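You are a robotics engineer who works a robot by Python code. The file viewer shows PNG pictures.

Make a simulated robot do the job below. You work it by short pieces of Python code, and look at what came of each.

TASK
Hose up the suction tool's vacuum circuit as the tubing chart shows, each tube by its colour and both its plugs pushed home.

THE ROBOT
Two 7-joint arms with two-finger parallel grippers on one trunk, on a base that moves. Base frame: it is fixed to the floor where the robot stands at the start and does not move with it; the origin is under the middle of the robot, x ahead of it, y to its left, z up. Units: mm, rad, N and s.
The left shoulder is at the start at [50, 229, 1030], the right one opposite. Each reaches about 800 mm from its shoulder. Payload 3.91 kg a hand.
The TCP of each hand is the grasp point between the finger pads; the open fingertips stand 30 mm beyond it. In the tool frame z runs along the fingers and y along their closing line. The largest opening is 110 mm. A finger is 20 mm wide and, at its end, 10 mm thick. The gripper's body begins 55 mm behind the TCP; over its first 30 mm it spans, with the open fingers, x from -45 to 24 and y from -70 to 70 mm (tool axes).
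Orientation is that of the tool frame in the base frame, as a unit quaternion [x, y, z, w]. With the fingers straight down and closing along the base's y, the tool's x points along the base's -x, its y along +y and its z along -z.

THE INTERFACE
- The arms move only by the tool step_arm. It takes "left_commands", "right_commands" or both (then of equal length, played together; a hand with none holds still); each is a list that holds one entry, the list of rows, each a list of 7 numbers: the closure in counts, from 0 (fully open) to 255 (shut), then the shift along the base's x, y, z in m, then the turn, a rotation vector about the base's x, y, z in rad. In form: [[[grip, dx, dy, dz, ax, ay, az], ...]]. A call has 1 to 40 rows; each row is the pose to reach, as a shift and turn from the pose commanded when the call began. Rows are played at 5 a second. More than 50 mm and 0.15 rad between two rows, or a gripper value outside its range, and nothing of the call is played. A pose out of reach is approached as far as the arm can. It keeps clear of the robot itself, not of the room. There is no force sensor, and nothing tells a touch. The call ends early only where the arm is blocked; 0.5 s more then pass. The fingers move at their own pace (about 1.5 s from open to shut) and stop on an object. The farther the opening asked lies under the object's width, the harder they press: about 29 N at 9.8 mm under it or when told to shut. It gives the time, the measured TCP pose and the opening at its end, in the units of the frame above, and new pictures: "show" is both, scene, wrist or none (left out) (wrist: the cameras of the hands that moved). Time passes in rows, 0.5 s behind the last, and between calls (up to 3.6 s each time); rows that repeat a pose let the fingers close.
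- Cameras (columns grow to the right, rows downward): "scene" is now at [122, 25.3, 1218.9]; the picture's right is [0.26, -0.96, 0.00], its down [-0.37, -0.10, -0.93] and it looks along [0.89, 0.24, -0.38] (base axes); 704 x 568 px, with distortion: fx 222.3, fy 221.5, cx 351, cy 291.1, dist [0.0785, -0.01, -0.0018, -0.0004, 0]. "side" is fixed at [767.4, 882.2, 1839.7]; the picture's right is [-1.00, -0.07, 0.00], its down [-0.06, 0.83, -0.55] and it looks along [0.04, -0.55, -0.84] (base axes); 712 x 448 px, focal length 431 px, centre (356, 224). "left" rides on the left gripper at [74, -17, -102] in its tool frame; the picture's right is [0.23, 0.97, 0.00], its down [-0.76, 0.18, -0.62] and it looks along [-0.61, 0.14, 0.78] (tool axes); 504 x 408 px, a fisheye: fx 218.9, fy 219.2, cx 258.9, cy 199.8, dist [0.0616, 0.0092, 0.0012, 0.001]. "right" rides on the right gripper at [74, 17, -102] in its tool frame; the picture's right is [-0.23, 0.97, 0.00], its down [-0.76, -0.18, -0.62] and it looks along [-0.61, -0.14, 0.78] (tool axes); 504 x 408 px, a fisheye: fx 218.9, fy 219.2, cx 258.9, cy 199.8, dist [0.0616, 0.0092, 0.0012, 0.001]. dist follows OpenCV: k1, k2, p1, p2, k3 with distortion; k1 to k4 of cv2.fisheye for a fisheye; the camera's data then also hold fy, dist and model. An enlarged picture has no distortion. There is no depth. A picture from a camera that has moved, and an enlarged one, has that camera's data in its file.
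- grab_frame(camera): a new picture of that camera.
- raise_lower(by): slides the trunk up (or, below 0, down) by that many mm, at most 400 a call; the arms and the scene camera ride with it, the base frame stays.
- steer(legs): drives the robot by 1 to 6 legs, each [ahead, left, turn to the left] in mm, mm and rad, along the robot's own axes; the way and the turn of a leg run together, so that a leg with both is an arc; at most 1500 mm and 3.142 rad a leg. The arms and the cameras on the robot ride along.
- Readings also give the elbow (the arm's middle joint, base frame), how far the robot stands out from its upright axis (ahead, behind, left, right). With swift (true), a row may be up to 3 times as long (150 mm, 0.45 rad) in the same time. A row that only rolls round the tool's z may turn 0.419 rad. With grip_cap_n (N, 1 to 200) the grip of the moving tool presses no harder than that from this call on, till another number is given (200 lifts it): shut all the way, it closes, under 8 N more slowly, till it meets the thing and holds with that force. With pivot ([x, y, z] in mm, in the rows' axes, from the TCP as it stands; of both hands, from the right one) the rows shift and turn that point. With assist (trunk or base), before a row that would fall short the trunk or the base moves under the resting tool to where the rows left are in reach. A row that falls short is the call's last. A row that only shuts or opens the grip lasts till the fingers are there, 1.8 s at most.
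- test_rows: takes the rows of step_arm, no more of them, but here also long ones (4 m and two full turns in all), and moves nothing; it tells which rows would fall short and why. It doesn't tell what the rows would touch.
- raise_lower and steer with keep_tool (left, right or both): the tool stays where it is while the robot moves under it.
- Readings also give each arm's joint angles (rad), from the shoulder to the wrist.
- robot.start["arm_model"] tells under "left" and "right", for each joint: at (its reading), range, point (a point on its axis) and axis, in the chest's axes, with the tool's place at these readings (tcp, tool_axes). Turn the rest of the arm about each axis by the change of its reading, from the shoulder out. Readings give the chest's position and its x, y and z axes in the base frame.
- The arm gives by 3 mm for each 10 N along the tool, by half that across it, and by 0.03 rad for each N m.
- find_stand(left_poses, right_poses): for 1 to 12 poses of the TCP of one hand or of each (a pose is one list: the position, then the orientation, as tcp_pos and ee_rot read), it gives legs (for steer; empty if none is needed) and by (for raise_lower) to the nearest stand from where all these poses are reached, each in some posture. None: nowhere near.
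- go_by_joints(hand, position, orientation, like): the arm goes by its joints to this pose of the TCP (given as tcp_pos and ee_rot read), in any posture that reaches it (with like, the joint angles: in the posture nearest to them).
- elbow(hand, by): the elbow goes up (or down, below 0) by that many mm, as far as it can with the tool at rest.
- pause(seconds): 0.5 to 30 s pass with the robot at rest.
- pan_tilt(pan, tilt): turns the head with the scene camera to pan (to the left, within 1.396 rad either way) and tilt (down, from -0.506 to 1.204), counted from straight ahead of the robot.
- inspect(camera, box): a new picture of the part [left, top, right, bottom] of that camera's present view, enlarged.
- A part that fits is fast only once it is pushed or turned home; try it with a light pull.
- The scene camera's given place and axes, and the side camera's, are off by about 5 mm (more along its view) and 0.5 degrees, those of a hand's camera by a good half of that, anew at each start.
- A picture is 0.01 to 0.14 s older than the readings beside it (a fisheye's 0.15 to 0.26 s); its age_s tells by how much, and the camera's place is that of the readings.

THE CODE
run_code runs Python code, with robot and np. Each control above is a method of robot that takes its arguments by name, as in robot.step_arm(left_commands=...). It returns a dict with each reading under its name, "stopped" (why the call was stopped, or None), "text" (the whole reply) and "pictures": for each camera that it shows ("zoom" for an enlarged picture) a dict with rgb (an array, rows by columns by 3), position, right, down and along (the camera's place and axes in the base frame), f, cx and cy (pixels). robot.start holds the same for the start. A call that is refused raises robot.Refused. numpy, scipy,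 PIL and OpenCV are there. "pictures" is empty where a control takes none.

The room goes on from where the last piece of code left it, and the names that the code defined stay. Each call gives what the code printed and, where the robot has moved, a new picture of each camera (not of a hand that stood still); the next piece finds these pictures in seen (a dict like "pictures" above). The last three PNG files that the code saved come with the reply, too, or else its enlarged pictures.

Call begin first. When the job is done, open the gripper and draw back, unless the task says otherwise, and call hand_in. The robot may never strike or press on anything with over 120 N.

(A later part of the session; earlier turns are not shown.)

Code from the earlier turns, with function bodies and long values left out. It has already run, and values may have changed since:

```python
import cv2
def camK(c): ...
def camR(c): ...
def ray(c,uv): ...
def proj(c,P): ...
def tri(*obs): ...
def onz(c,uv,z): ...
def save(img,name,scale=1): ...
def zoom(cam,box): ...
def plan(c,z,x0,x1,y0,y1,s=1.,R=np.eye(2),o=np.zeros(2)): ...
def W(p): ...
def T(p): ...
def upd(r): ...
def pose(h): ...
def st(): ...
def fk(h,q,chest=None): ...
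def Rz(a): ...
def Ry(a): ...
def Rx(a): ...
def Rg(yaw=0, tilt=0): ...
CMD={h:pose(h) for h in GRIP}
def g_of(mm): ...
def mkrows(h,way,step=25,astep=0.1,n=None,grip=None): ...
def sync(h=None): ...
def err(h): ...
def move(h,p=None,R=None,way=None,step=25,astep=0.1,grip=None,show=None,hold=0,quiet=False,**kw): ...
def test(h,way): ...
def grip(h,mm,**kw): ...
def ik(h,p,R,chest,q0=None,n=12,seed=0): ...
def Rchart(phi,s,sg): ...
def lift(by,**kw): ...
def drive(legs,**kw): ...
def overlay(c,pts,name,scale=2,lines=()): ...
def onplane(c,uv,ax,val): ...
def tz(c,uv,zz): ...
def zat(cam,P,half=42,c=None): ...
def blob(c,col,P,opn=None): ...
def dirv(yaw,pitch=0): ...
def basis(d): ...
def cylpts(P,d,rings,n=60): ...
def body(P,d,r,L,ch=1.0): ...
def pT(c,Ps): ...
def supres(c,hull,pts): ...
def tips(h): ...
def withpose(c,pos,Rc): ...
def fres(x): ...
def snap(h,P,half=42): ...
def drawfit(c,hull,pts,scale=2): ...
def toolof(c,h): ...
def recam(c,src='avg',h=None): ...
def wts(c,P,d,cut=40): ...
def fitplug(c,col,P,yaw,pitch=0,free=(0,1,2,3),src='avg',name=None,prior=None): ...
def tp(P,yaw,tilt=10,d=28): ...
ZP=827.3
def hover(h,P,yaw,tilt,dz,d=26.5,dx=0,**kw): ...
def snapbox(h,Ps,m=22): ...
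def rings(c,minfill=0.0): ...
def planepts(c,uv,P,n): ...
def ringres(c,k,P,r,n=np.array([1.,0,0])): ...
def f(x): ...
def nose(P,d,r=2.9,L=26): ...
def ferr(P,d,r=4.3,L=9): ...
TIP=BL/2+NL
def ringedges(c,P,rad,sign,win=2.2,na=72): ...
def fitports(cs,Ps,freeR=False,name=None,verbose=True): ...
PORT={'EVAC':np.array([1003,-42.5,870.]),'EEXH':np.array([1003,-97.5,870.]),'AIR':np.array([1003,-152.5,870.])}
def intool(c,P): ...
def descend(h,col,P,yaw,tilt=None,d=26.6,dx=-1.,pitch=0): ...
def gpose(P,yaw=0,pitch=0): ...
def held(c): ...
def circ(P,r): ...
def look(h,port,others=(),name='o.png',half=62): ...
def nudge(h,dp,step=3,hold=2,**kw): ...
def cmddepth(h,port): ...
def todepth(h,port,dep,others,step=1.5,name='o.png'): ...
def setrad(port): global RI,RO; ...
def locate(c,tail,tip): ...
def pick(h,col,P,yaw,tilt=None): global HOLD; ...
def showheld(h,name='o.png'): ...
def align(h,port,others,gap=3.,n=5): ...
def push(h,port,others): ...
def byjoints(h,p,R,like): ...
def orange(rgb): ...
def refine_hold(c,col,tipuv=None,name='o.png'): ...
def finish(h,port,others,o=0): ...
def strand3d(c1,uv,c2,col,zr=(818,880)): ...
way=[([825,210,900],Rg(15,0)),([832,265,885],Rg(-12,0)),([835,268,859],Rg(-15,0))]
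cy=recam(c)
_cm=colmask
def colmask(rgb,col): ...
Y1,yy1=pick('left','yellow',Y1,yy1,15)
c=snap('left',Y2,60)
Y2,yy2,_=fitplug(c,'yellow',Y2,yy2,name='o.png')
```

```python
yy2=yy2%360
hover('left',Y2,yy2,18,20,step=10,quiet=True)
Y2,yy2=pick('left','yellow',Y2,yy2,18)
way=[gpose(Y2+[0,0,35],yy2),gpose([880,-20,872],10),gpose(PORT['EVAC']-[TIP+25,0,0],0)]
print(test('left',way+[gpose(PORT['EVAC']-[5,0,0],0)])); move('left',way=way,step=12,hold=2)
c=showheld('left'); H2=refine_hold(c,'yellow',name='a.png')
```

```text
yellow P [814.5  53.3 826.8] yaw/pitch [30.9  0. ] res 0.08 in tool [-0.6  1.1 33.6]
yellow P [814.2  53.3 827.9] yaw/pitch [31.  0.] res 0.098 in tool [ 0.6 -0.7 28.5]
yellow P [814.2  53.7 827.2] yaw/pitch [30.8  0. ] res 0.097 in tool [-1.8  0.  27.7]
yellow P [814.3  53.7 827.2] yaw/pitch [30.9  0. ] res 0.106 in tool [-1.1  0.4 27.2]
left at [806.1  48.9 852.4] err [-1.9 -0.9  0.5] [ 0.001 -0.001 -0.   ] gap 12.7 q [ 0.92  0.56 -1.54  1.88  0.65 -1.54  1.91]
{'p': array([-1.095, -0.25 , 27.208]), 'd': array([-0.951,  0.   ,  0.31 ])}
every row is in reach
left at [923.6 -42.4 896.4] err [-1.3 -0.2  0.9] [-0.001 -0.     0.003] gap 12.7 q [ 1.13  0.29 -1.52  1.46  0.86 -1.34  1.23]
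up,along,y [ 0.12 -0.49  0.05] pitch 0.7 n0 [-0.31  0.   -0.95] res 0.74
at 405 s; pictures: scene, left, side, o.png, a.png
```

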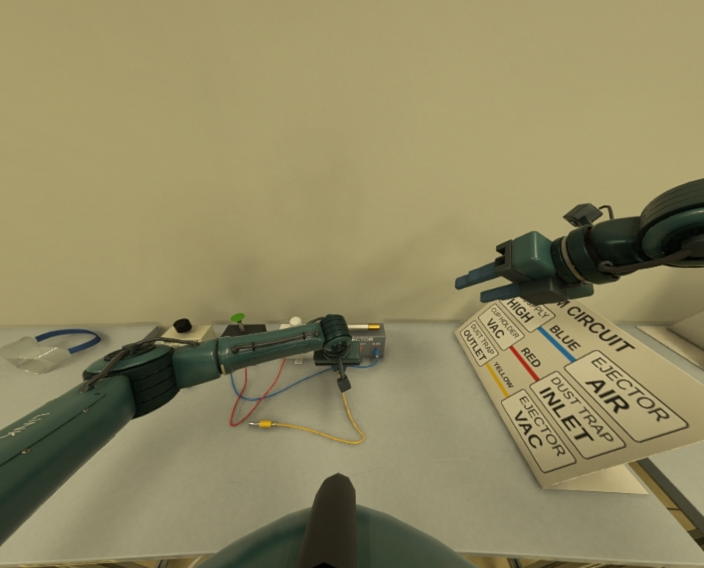

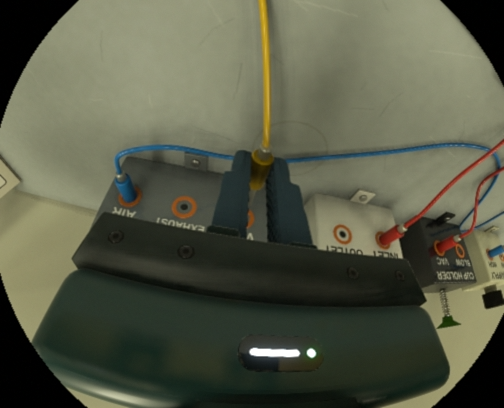

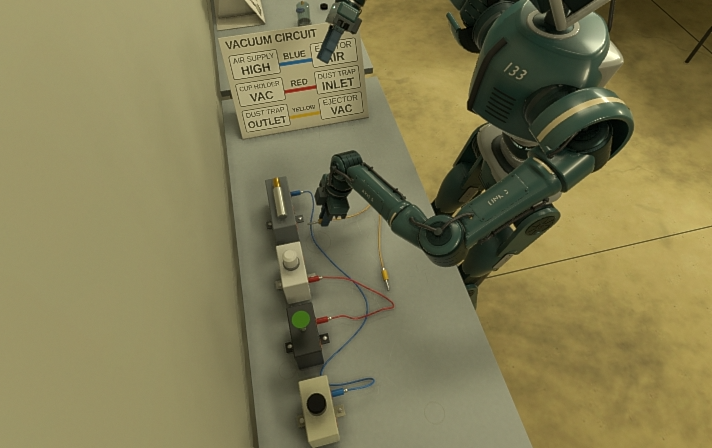

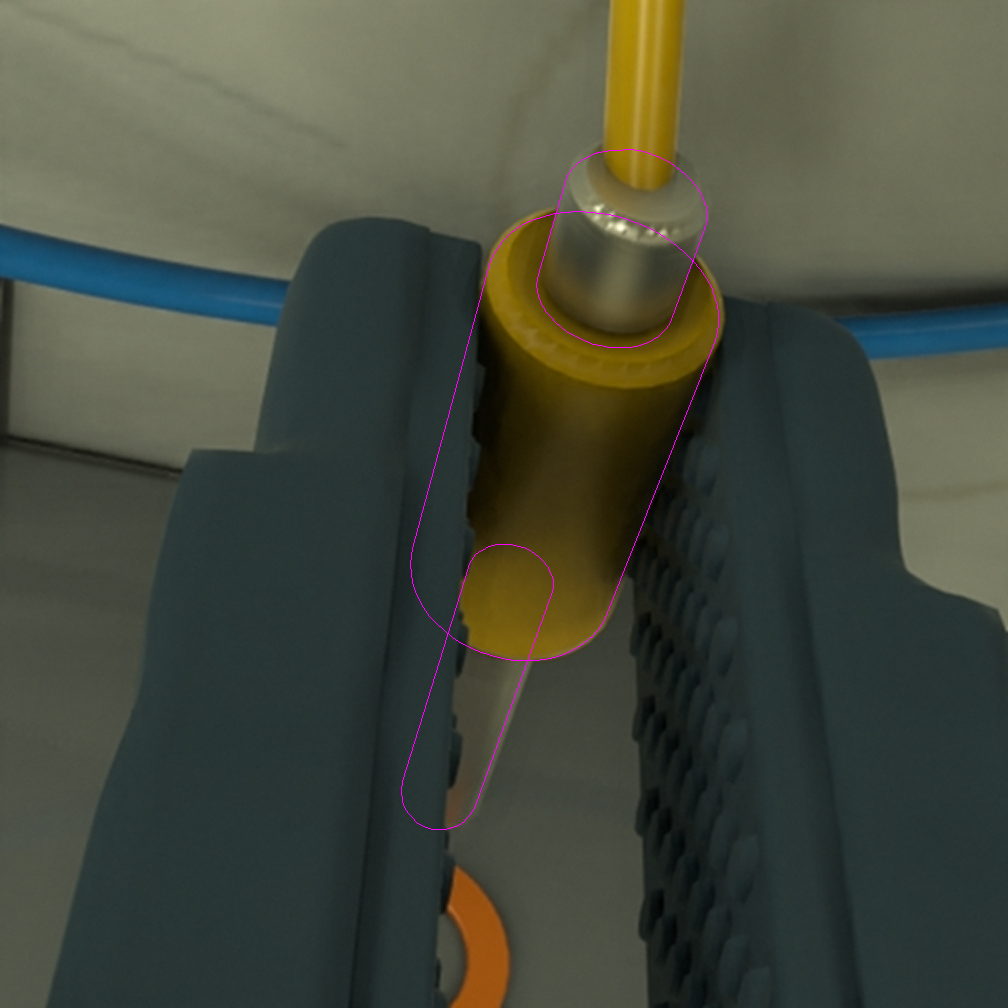

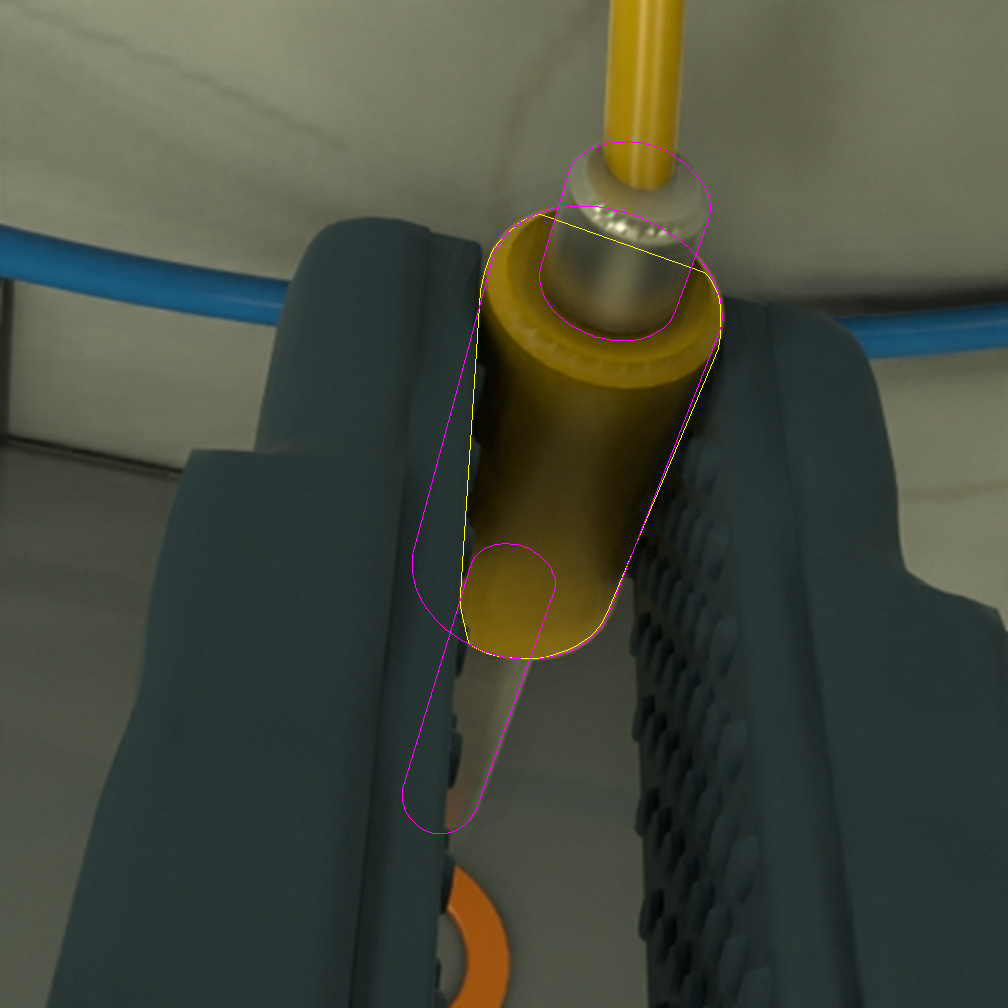

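```python
BIAS=np.array([0,0.05,-0.5])
e=align('left','EVAC',['EEXH'])
```

```text
ports offset [ 0.9   0.41 -0.78] r [11.67  7.53] n [23, 12, 29, 25, 72, 72] mad 0.069
port - tip [27.58 -0.11 -1.62] plug dir yaw/pitch [ 0.31 -0.07]
ports offset [ 1.08 -0.24 -0.33] r [11.67  7.53] n [32, 30, 14, 72, 72] mad 0.066
port - tip [ 6.56  1.91 -0.98] plug dir yaw/pitch [ 0.15 -0.02]
ports offset [-0.45  0.1  -0.4 ] r [11.67  7.53] n [28, 23, 18, 72, 72] mad 0.056
port - tip [3.65 0.01 0.23] plug dir yaw/pitch [ 0.22 -0.01]
ports offset [1.   0.02 0.58] r [11.67  7.53] n [28, 22, 19, 72, 72] mad 0.069
port - tip [ 2.66  0.04 -0.52] plug dir yaw/pitch [0.26 0.02]
at 409 s; pictures: scene, left, side, o.png, s.png
```

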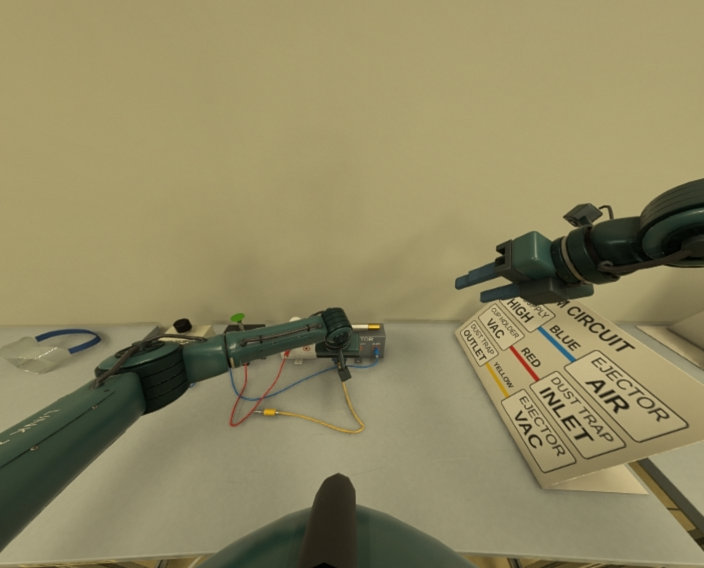

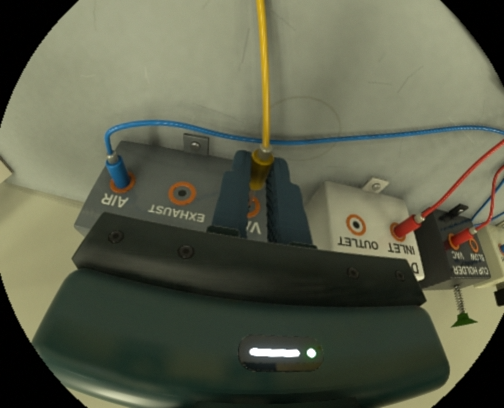

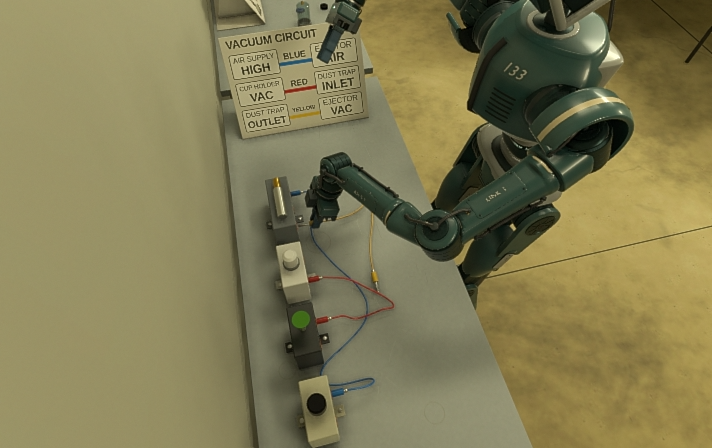

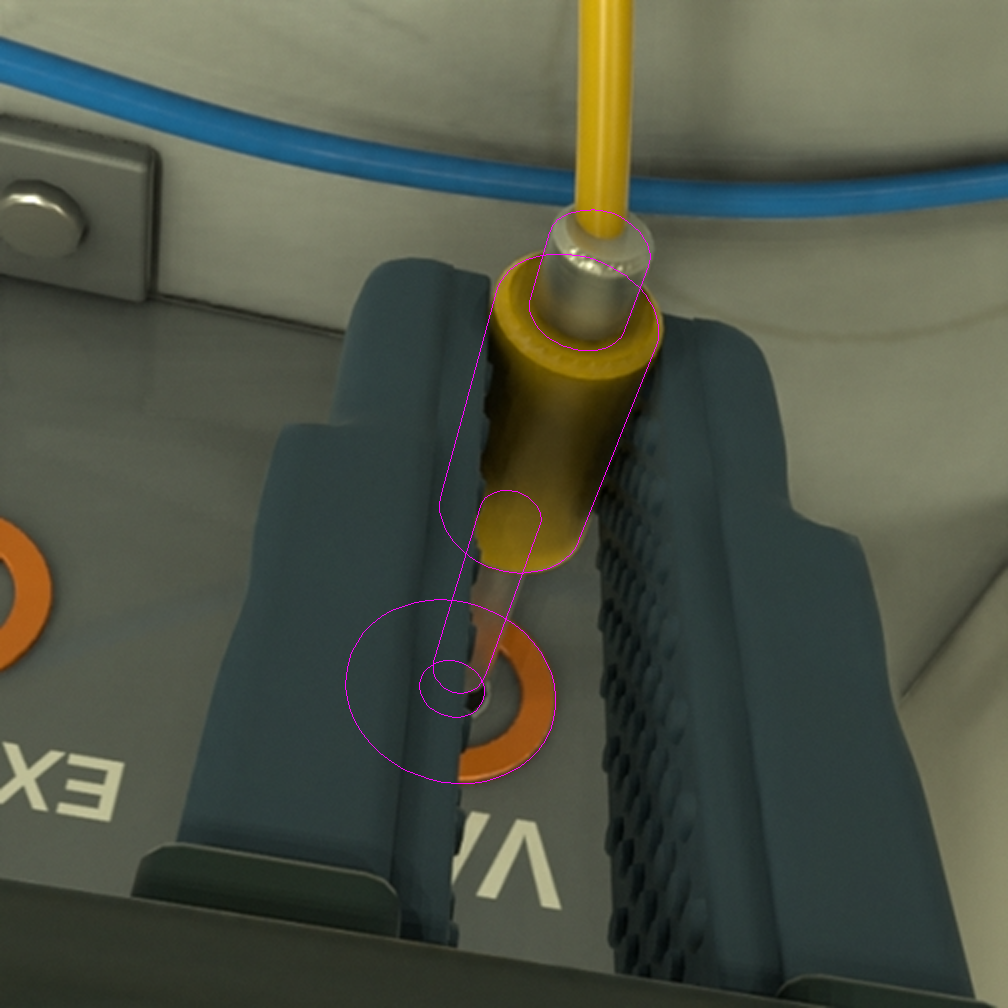

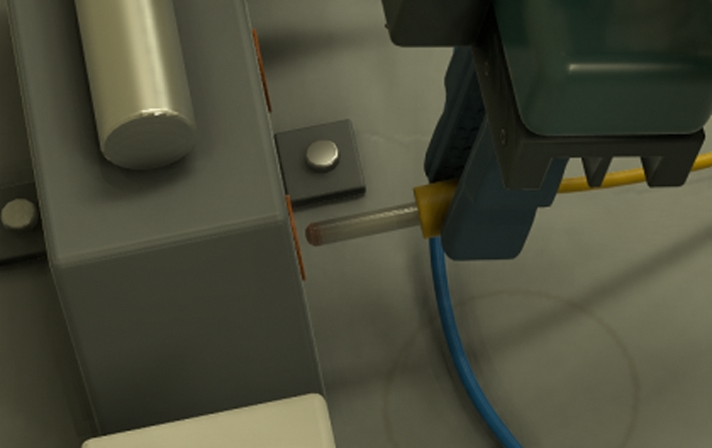

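```python
def push(h,port,others,e):
    o=cmddepth(h,port)+e[0]; print('offset',round(o,2))
    for dep in (3,9,16):
        e=todepth(h,port,dep+o,others)
        if dep+e[0]>2.8: print('early resistance'); return None
    for dep in (22,26,29.5,33,35,36.5):
        e=todepth(h,port,dep+o,others)
        if dep+e[0]>6.5: break
    zs=zat('side',PORT[port]-[15,0,0],22); save(zs['rgb'],'s.png'); return o
o=push('left','EVAC',['EEXH'],e)
```

```text
offset 1.44
ports offset [ 0.57  0.08 -0.31] r [11.67  7.53] n [29, 24, 18, 72, 72] mad 0.078
port - tip [-2.4   0.11 -0.21] plug dir yaw/pitch [ 0.3  -0.04]
   commanded depth 4.4 seen 2.4
ports offset [-0.36  0.72 -0.15] r [11.67  7.53] n [27, 25, 17, 72, 72] mad 0.067
port - tip [-7.88 -0.05 -0.43] plug dir yaw/pitch [ 0.03 -0.02]
   commanded depth 10.4 seen 7.9
ports offset [ 0.74  0.29 -0.69] r [11.67  7.53] n [21, 26, 17, 72, 72] mad 0.08
port - tip [-15.67   0.23  -0.33] plug dir yaw/pitch [ 0.24 -0.02]
   commanded depth 17.4 seen 15.7
ports offset [ 0.38  0.51 -0.67] r [11.67  7.53] n [15, 23, 16, 72, 72] mad 0.083
port - tip [-19.25   0.21  -0.43] plug dir yaw/pitch [ 0.15 -0.23]
   commanded depth 23.4 seen 19.3
ports offset [ 0.44  0.56 -0.48] r [11.67  7.53] n [14, 21, 18, 72, 72] mad 0.077
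port - tip [-22.71   0.13  -0.41] plug dir yaw/pitch [ 0.16 -0.27]
   commanded depth 27.4 seen 22.7
ports offset [ 0.51  0.08 -1.08] r [11.67  7.53] n [11, 19, 15, 72, 72] mad 0.091
port - tip [-25.93   0.21  -0.32] plug dir yaw/pitch [ 0.28 -0.34]
   commanded depth 30.9 seen 25.9
ports offset [ 0.24 -0.41 -0.37] r [11.67  7.53] n [11, 11, 72, 72] mad 0.084
port - tip [-28.79   0.18  -0.25] plug dir yaw/pitch [-0.02 -0.49]
   commanded depth 34.4 seen 28.8
ports offset [ 0.02 -0.42 -0.29] r [11.67  7.53] n [11, 14, 72, 72] mad 0.085
port - tip [-30.36   0.28   0.02] plug dir yaw/pitch [-0.03 -0.63]
   commanded depth 36.4 seen 30.4
ports offset [ 0.03 -0.59 -0.21] r [11.67  7.53] n [12, 13, 72, 72] mad 0.084
port - tip [-30.12   0.14  -0.17] plug dir yaw/pitch [ 0.08 -0.79]
   commanded depth 37.9 seen 30.1
at 421 s; pictures: scene, left, side, o.png, s.png
```

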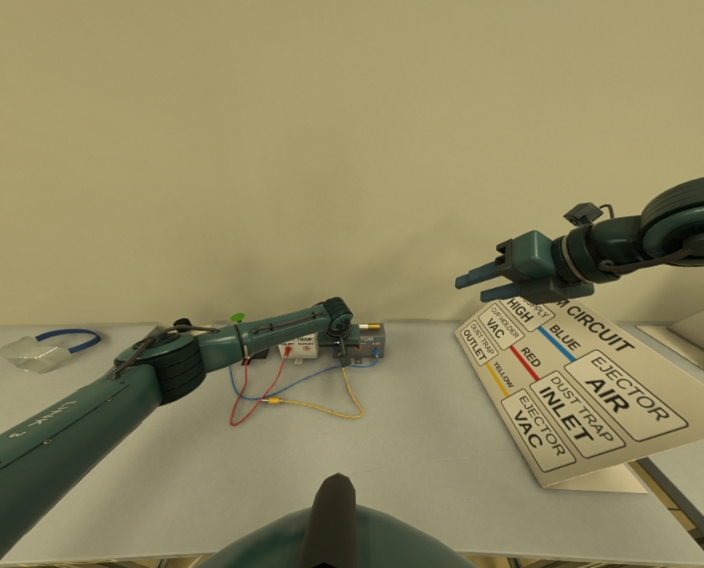

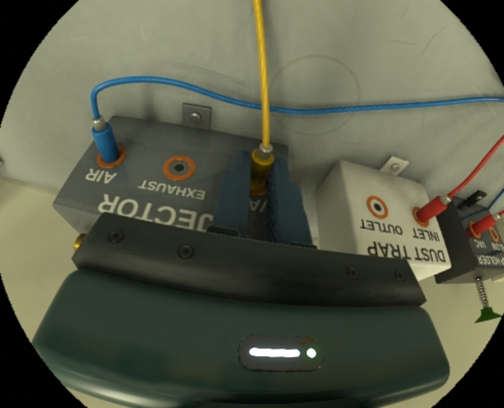

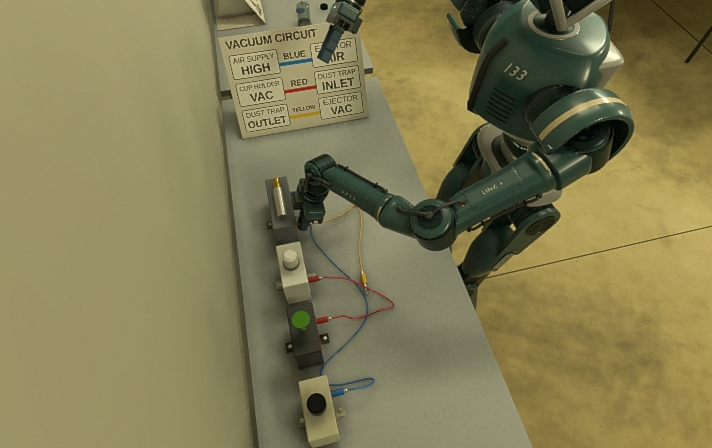

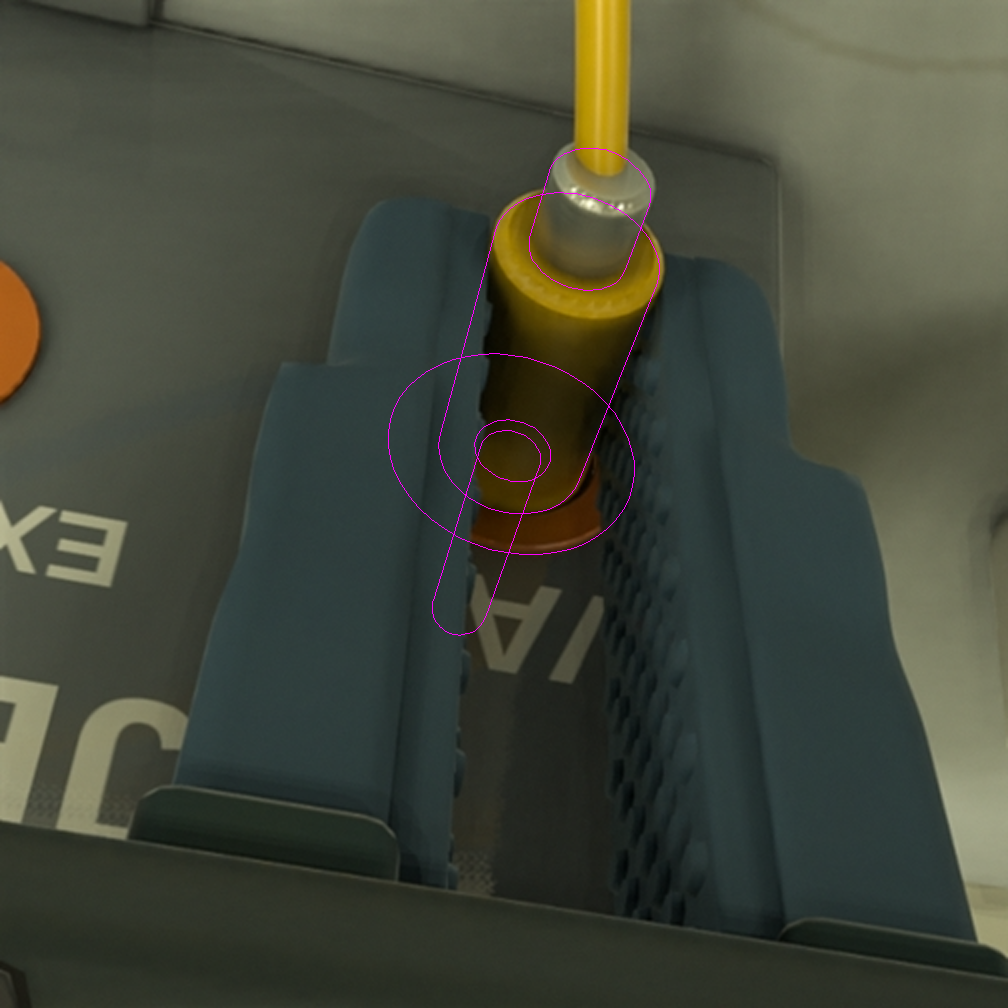

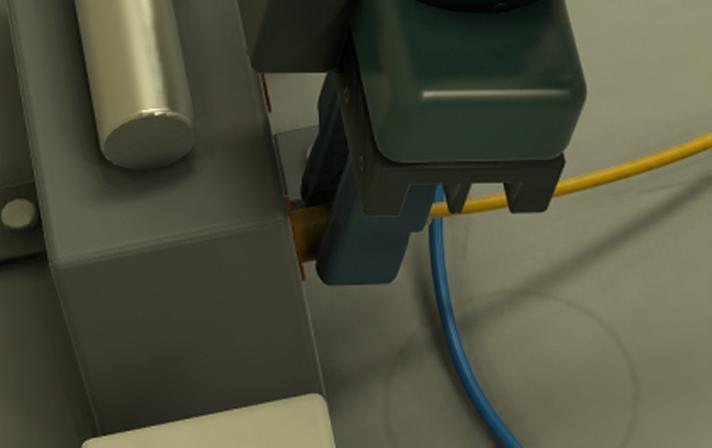

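```python
finish('left','EVAC',['EEXH'],o)
Y1,yy1=locate(robot.grab_frame(camera='scene')['pictures']['scene'],(282,402),(256,399)); print(Y1,yy1)
way=[tp(Y1+[-10,-15,70],55,10)]
print(test('left',way+[tp(Y1+[0,0,30],yy1,18),tp(Y1,yy1,18)]))
move('left',way=way,hold=2,grip=g_of(60))
c=snap('left',Y1,60); save(c['rgb'],'a.png',2); cy=recam(c)
```

```text
ports offset [ 0.79 -0.17 -0.46] r [11.67  7.53] n [13, 14, 72, 72] mad 0.071
port - tip [-30.06   0.04  -0.41] plug dir yaw/pitch [ 0.11 -0.06]
   commanded depth 31.9 seen 30.1
ports offset [ 0.42 -0.49 -0.05] r [11.67  7.53] n [12, 7, 72, 72] mad 0.078
port - tip [-30.32   0.18  -0.35] plug dir yaw/pitch [-0.04  0.21]
   commanded depth 29.2 seen 30.3
ports offset [ 0.7   0.08 -0.49] r [11.67  7.53] n [12, 17, 72, 72] mad 0.078
port - tip [-30.21   0.11  -0.28] plug dir yaw/pitch [ 0.09 -0.58]
   commanded depth 36.4 seen 30.2
ports offset [-0.08  0.74  0.22] r [11.67  7.53] n [11, 17, 72, 72] mad 0.079
port - tip [-30.45   0.26  -0.15] plug dir yaw/pitch [ 0.04 -0.31]
   commanded depth 31.9 seen 30.5
left at [950.4 -43.  951.5] err [-1.5 -1.9  1.9] [-0.001  0.002  0.001] gap 29.3 q [ 1.23  0.27 -1.45  1.41  0.95 -1.41  1.15]
[867.205 136.545 827.3  ] 82.45247055551943
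every row is in reach
left at [853.1 117.1 926.3] err [-1.3 -0.5  1.4] [-0.003 -0.003  0.005] gap 59.7 q [ 1.03  0.72 -1.33  1.83  1.   -1.63  2.03]
at 433 s; pictures: scene, left, side, o.png, s.png, a.png
```

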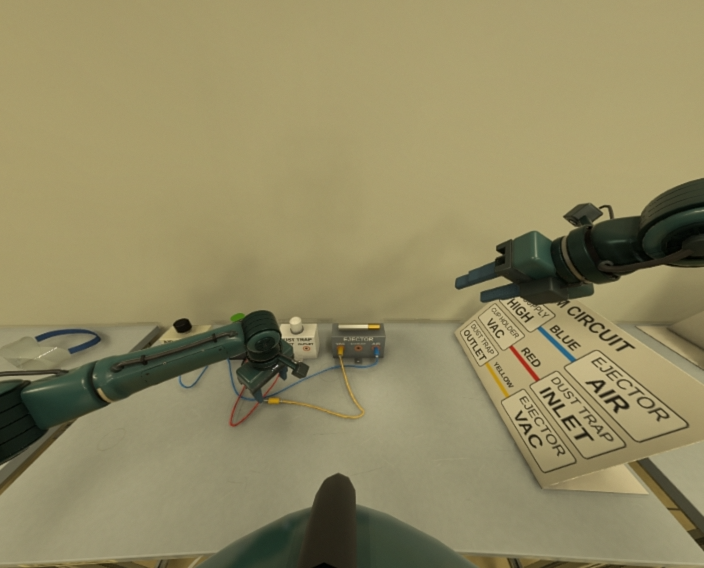

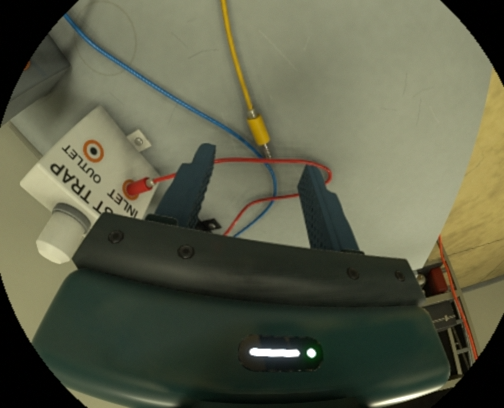

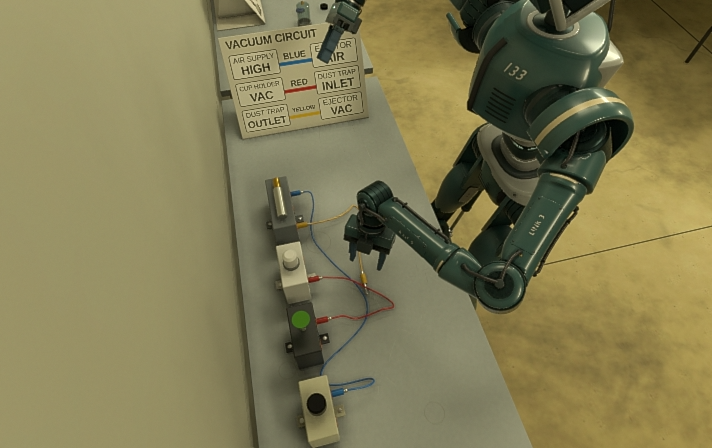

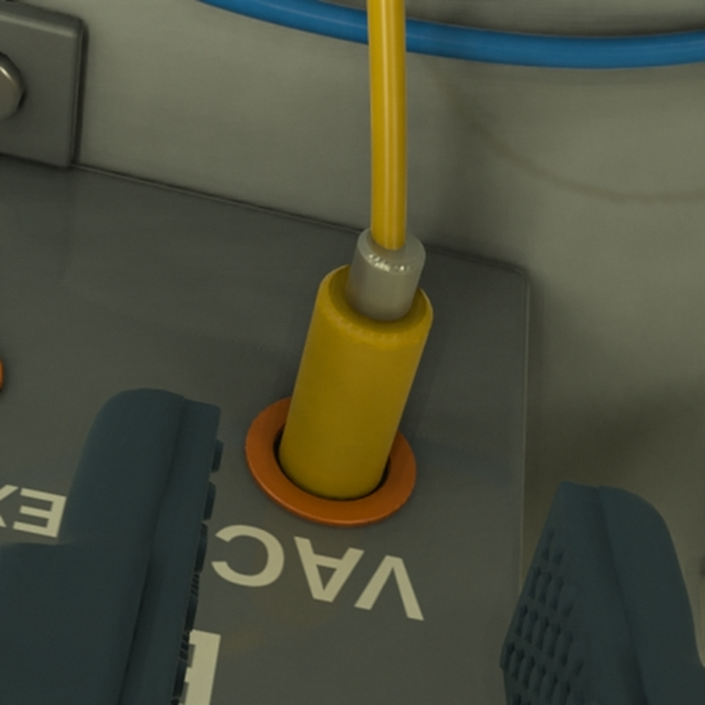

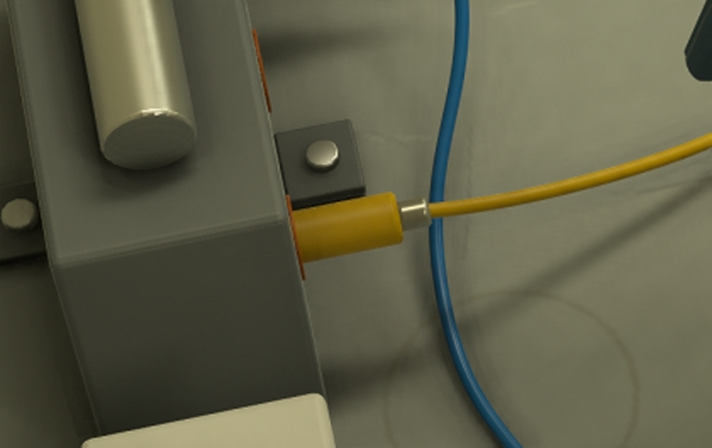

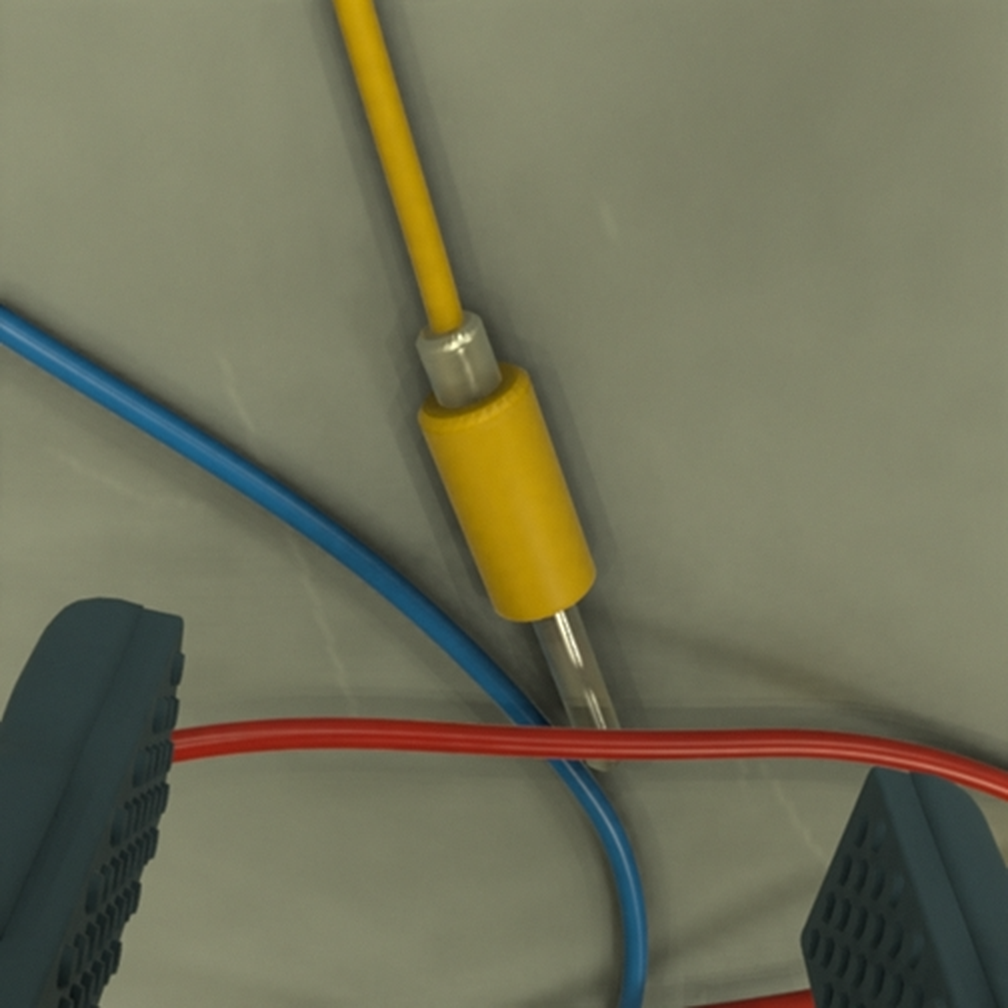

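```python
Y1,yy1,_=fitplug(c,'yellow',Y1,yy1); yy1%=360
hover('left',Y1,yy1,18,36,dx=-22,step=12,grip=g_of(23))
c=snap('left',Y1+[0,10,5],60); cy2=recam(c); Y1,yy1,_=fitplug(c,'yellow',Y1,yy1,name='o.png'); yy1%=360
dY=dirv(np.radians(yy1)); lY=np.array([-dY[1],dY[0],0])
for uv in [(300,738),(400,738),(500,740),(600,743),(700,745),(800,745)]:
    P,v=strand3d(cy,(uv[0]/2,uv[1]/2),cy2,'red'); print(P,v,'along,lat',((P-Y1)@dY).round(1),((P-Y1)@lY).round(1))
for uv in [(200,450),(300,520),(400,595),(480,665)]:
    P=tz(cy,(uv[0]/2,uv[1]/2),822.5); print('blue',((P-Y1)@dY).round(1),((P-Y1)@lY).round(1))
```

```text
yellow P [863.7 129.1 828.6] yaw/pitch [87.2  0. ] res 0.088 in tool [ 0.9 -0.9 99.2]
left at [860.1  98.1 889.3] err [-2.1 -0.8 -0.5] [-0.002 -0.001 -0.   ] gap 22.7 q [ 0.98  0.51 -1.34  1.61  0.9  -1.78  2.56]
yellow P [863.3 129.4 827.5] yaw/pitch [87.4  0. ] res 0.112 in tool [-11.2  -1.1  69.4]
[896.3 141.3 846.8] 4.67394 along,lat 13.4 -32.4
[896.2 165.  818. ] 0.0 along,lat 37.0 -31.2
[871.4 147.7 850.2] 0.00060172816 along,lat 18.6 -7.2
[863.2 160.9 838.5] 6.3376217 along,lat 31.4 1.6
[852.  169.2 833.8] 5.9442725 along,lat 39.2 13.1
[840.1 177.9 828.5] 5.702839 along,lat 47.4 25.4
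blue -15.1 -36.5
blue -2.3 -28.6
blue 11.8 -20.5
blue 25.5 -14.1
at 435 s; pictures: scene, left, side, o.png
```

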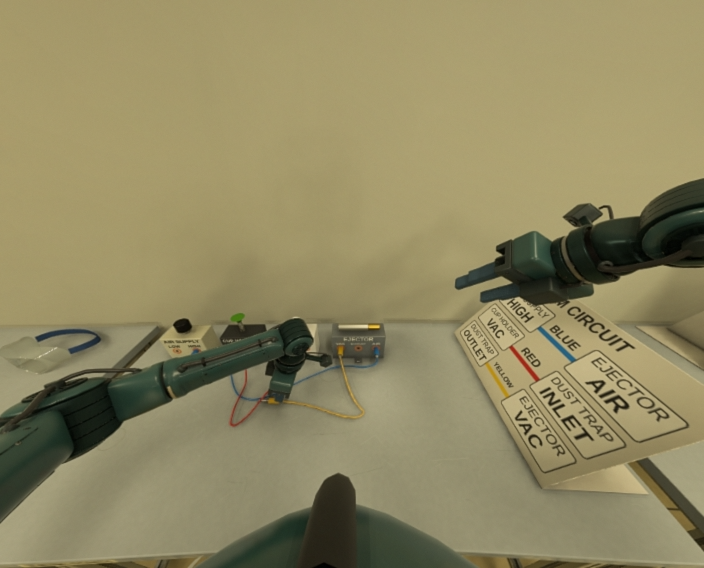

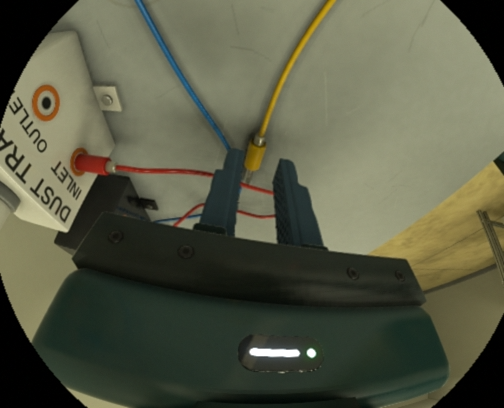

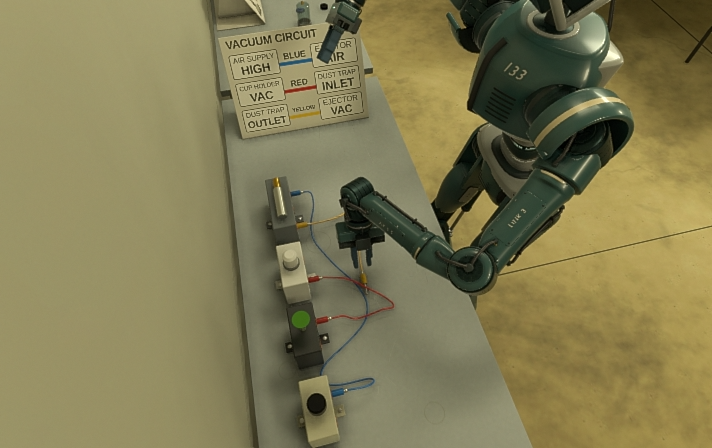

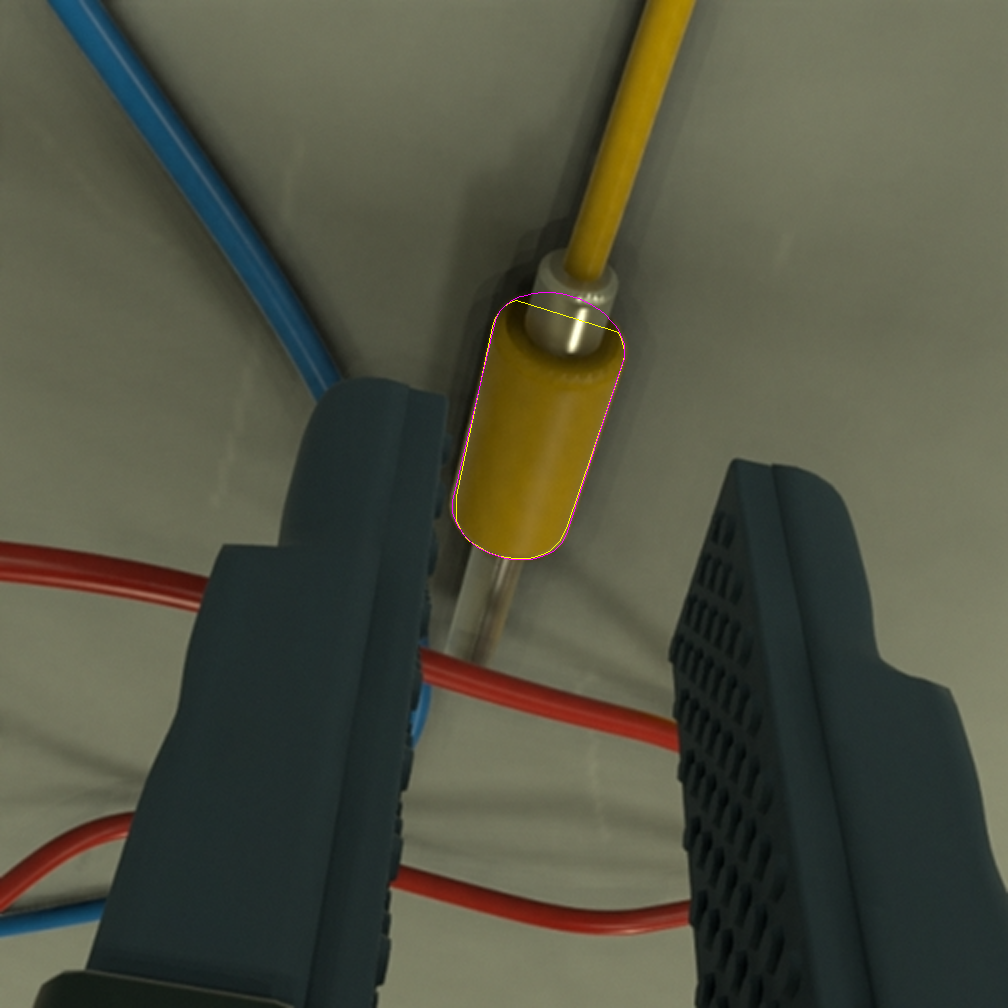

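```python
hover('left',Y1,yy1,18,20,dx=-8,step=8,grip=g_of(28),quiet=True)
hover('left',Y1,yy1,18,7,dx=-2,step=5,quiet=True)
c=snap('left',Y1,48); Y1,yy1,_=fitplug(c,'yellow',Y1,yy1); yy1%=360
p,R=recam(c)['tool']; Rt=Rg(yy1,18); dY=dirv(np.radians(yy1)); ee=Y1-2*dY-26.4*Rt[:,2]-p; print(ee)
grip('left',21,quiet=True)
move('left',CMD['left'][0]+ee*[1,1,0]+[0,0,-1],Rt,step=3,hold=1,quiet=True)
move('left',CMD['left'][0]+[0,0,ee[2]+1],Rt,step=2,hold=2)
c=snap('left',Y1,48); save(c['rgb'],'b.png',1.3); P,_,_=fitplug(c,'yellow',Y1,yy1,free=(0,1)); p,R=recam(c)['tool']; pt=R.T@(P-p); dt=R.T@dY; print(pt,dt)
move('left',grip=g_of(16),hold=1,quiet=True); move('left',grip=255,hold=2)
HOLD={'p':np.array([pt[0],-0.25,pt[2]]),'d':np.array([dt[0],0,dt[2]])/np.hypot(dt[0],dt[2])}
move('left',way=[(CMD['left'][0]-8*dY+[0,0,3],None),(CMD['left'][0]-45*dY+[0,0,6],None),gpose([850,70,868],50)],step=8,hold=2)
c=showheld('left'); H2=refine_hold(c,'yellow',name='a.png')
```

```text
yellow P [862.6 129.2 827.2] yaw/pitch [87.8  0. ] res 0.098 in tool [-2.1 -1.6 34.9]
[ 1.756  2.43  -7.519]
left at [863.2 119.  851.6] err [-1.4 -2.7 -0.6] [-0.003  0.002 -0.001] gap 20.4 q [ 0.93  0.54 -1.35  1.54  0.85 -1.68  2.52]
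yellow P [863.  128.6 827.2] yaw/pitch [87.8  0. ] res 0.147 in tool [-1.6  0.6 27.4]
[-1.621  0.644 27.351] [-0.952  0.001  0.306]
left at [863.2 119.  851.6] err [-1.4 -2.7 -0.6] [-0.003  0.002 -0.001] gap 12.5 q [ 0.93  0.54 -1.35  1.54  0.85 -1.68  2.52]
left at [843.3  62.2 895.8] err [-0.1 -0.3  2.3] [0.003 0.001 0.004] gap 12.5 q [ 1.03  0.53 -1.48  1.79  0.82 -1.66  2.13]
up,along,y [ 0.6  -0.36 -0.07] pitch -0.88 n0 [-0.31  0.   -0.95] res 0.97
at 446 s; pictures: scene, left, side, b.png, o.png, a.png
```

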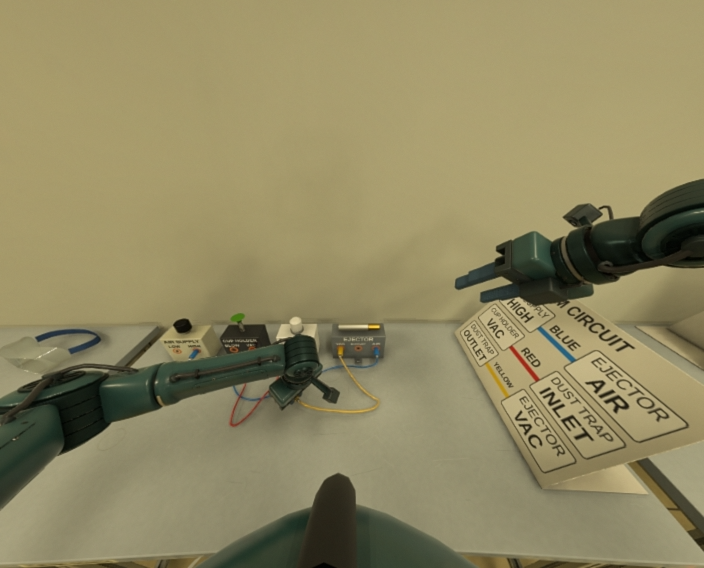

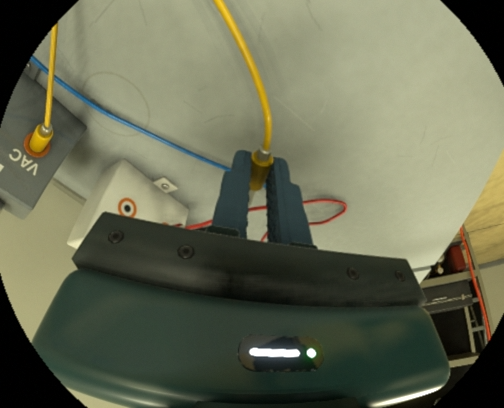

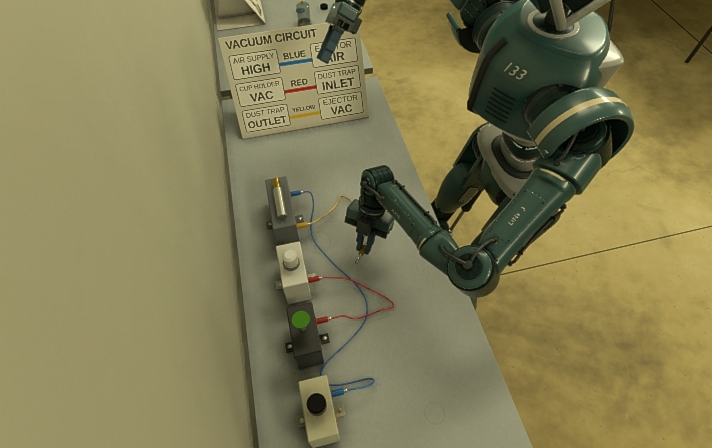

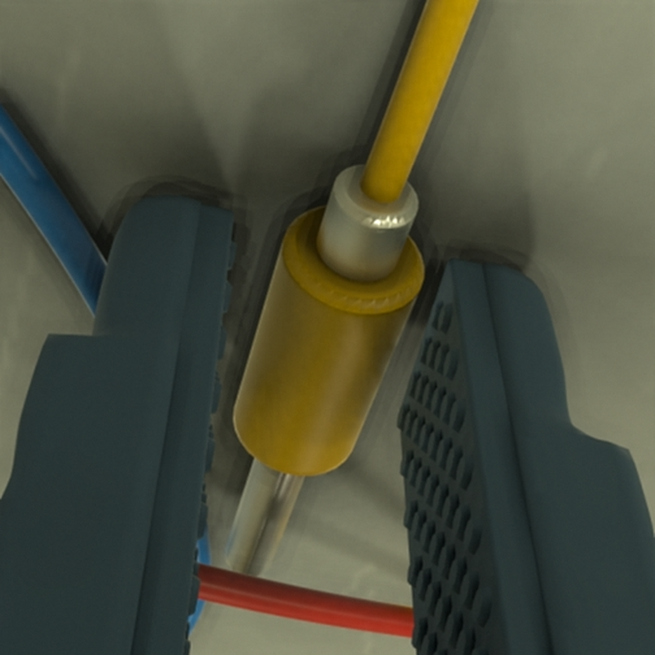

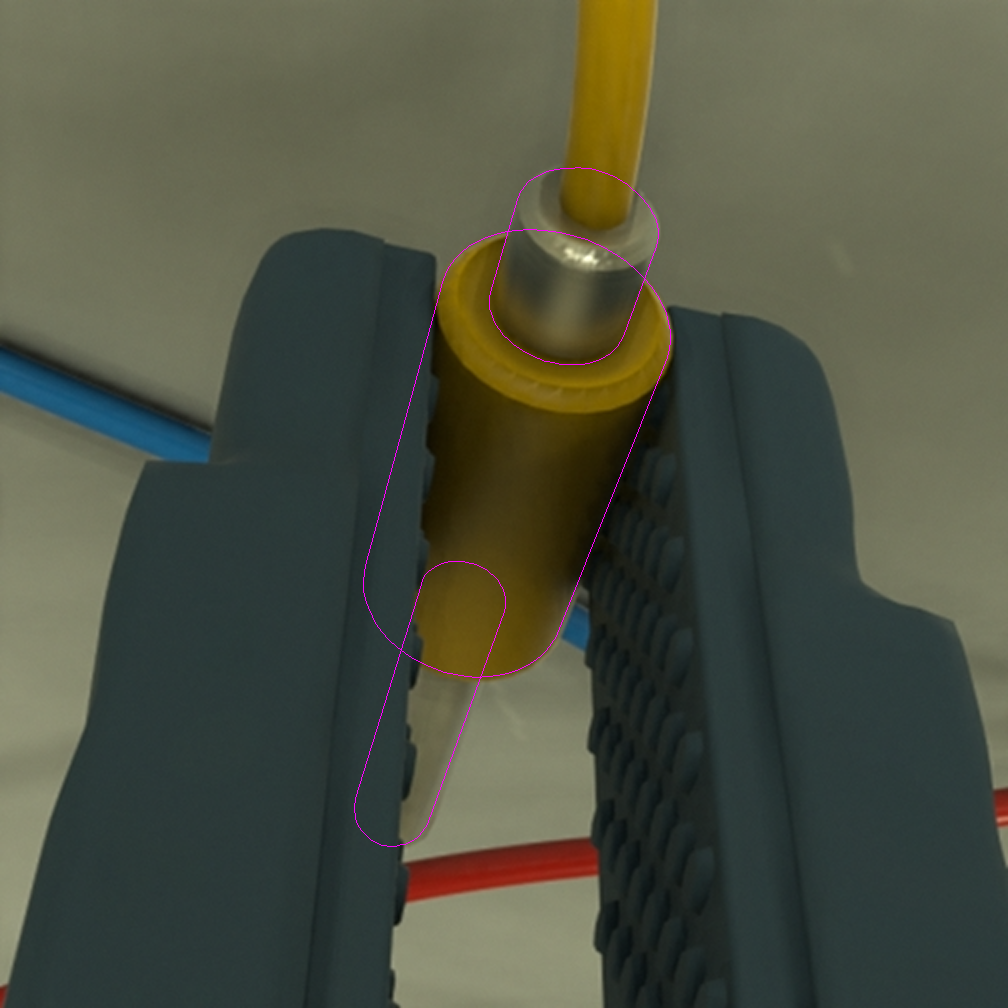

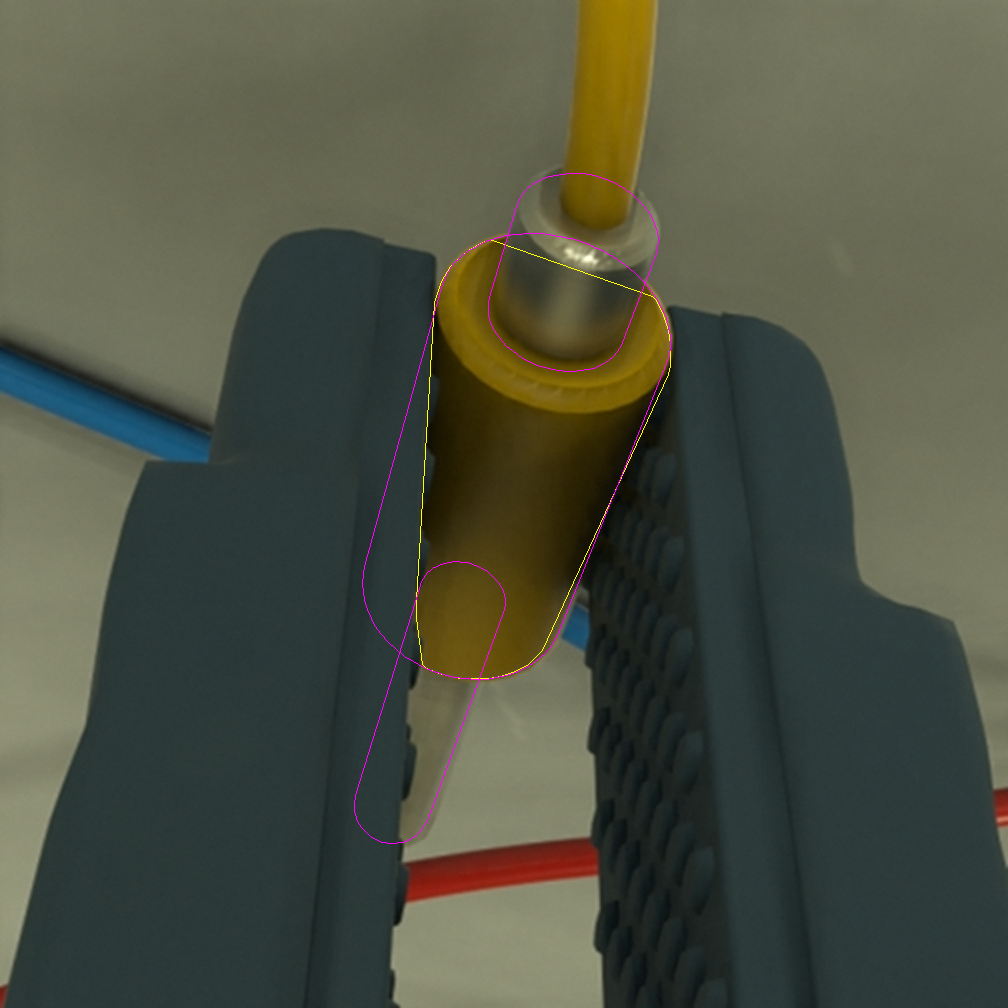

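```python
way=[gpose([810,130,900],55),gpose([790,240,925],60),gpose([790,270,925],55)]
print(test('left',way)); move('left',way=way,step=14,hold=1)
save(zat('side',[850,100,828],80)['rgb'],'a.png')
way=[gpose([850,200,940],25),gpose([895,90,915],5),gpose([915,66,880],0),gpose(PORT['OUTLET']-[TIP+20,0,0],0)]
print(test('left',way)); move('left',way=way,step=14,hold=2)
BIAS=np.array([0,0.05,-0.35])
e=align('left','OUTLET',['INLET'])
```

```text
every row is in reach
left at [780.6 262.3 951.4] err [-3.5  0.3  0.9] [-0.003 -0.002 -0.   ] gap 12.5 q [ 1.    1.25 -1.35  2.18  0.94 -1.52  1.93]
every row is in reach
left at [928.1  64.8 893.5] err [-1.4  0.3 -2. ] [ 0.004 -0.001  0.002] gap 12.5 q [ 1.1   0.57 -1.47  1.59  0.89 -1.28  1.09]
ports offset [ 0.65  0.72 -0.8 ] r [11.5   7.74] n [28, 22, 7, 8] mad 0.042
port - tip [21.46  1.14  0.54] plug dir yaw/pitch [ 0.09 -0.11]
ports offset [-0.16 -0.02 -0.13] r [11.5   7.74] n [26, 22, 9, 16] mad 0.039
port - tip [ 8.83  0.01 -2.15] plug dir yaw/pitch [ 0.08 -0.11]
ports offset [ 0.15 -0.47  0.06] r [11.5   7.74] n [27, 22, 11, 23] mad 0.037
port - tip [ 2.63 -0.3  -0.53] plug dir yaw/pitch [ 0.2  -0.13]
at 458 s; pictures: scene, left, side, a.png, o.png, s.png
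```

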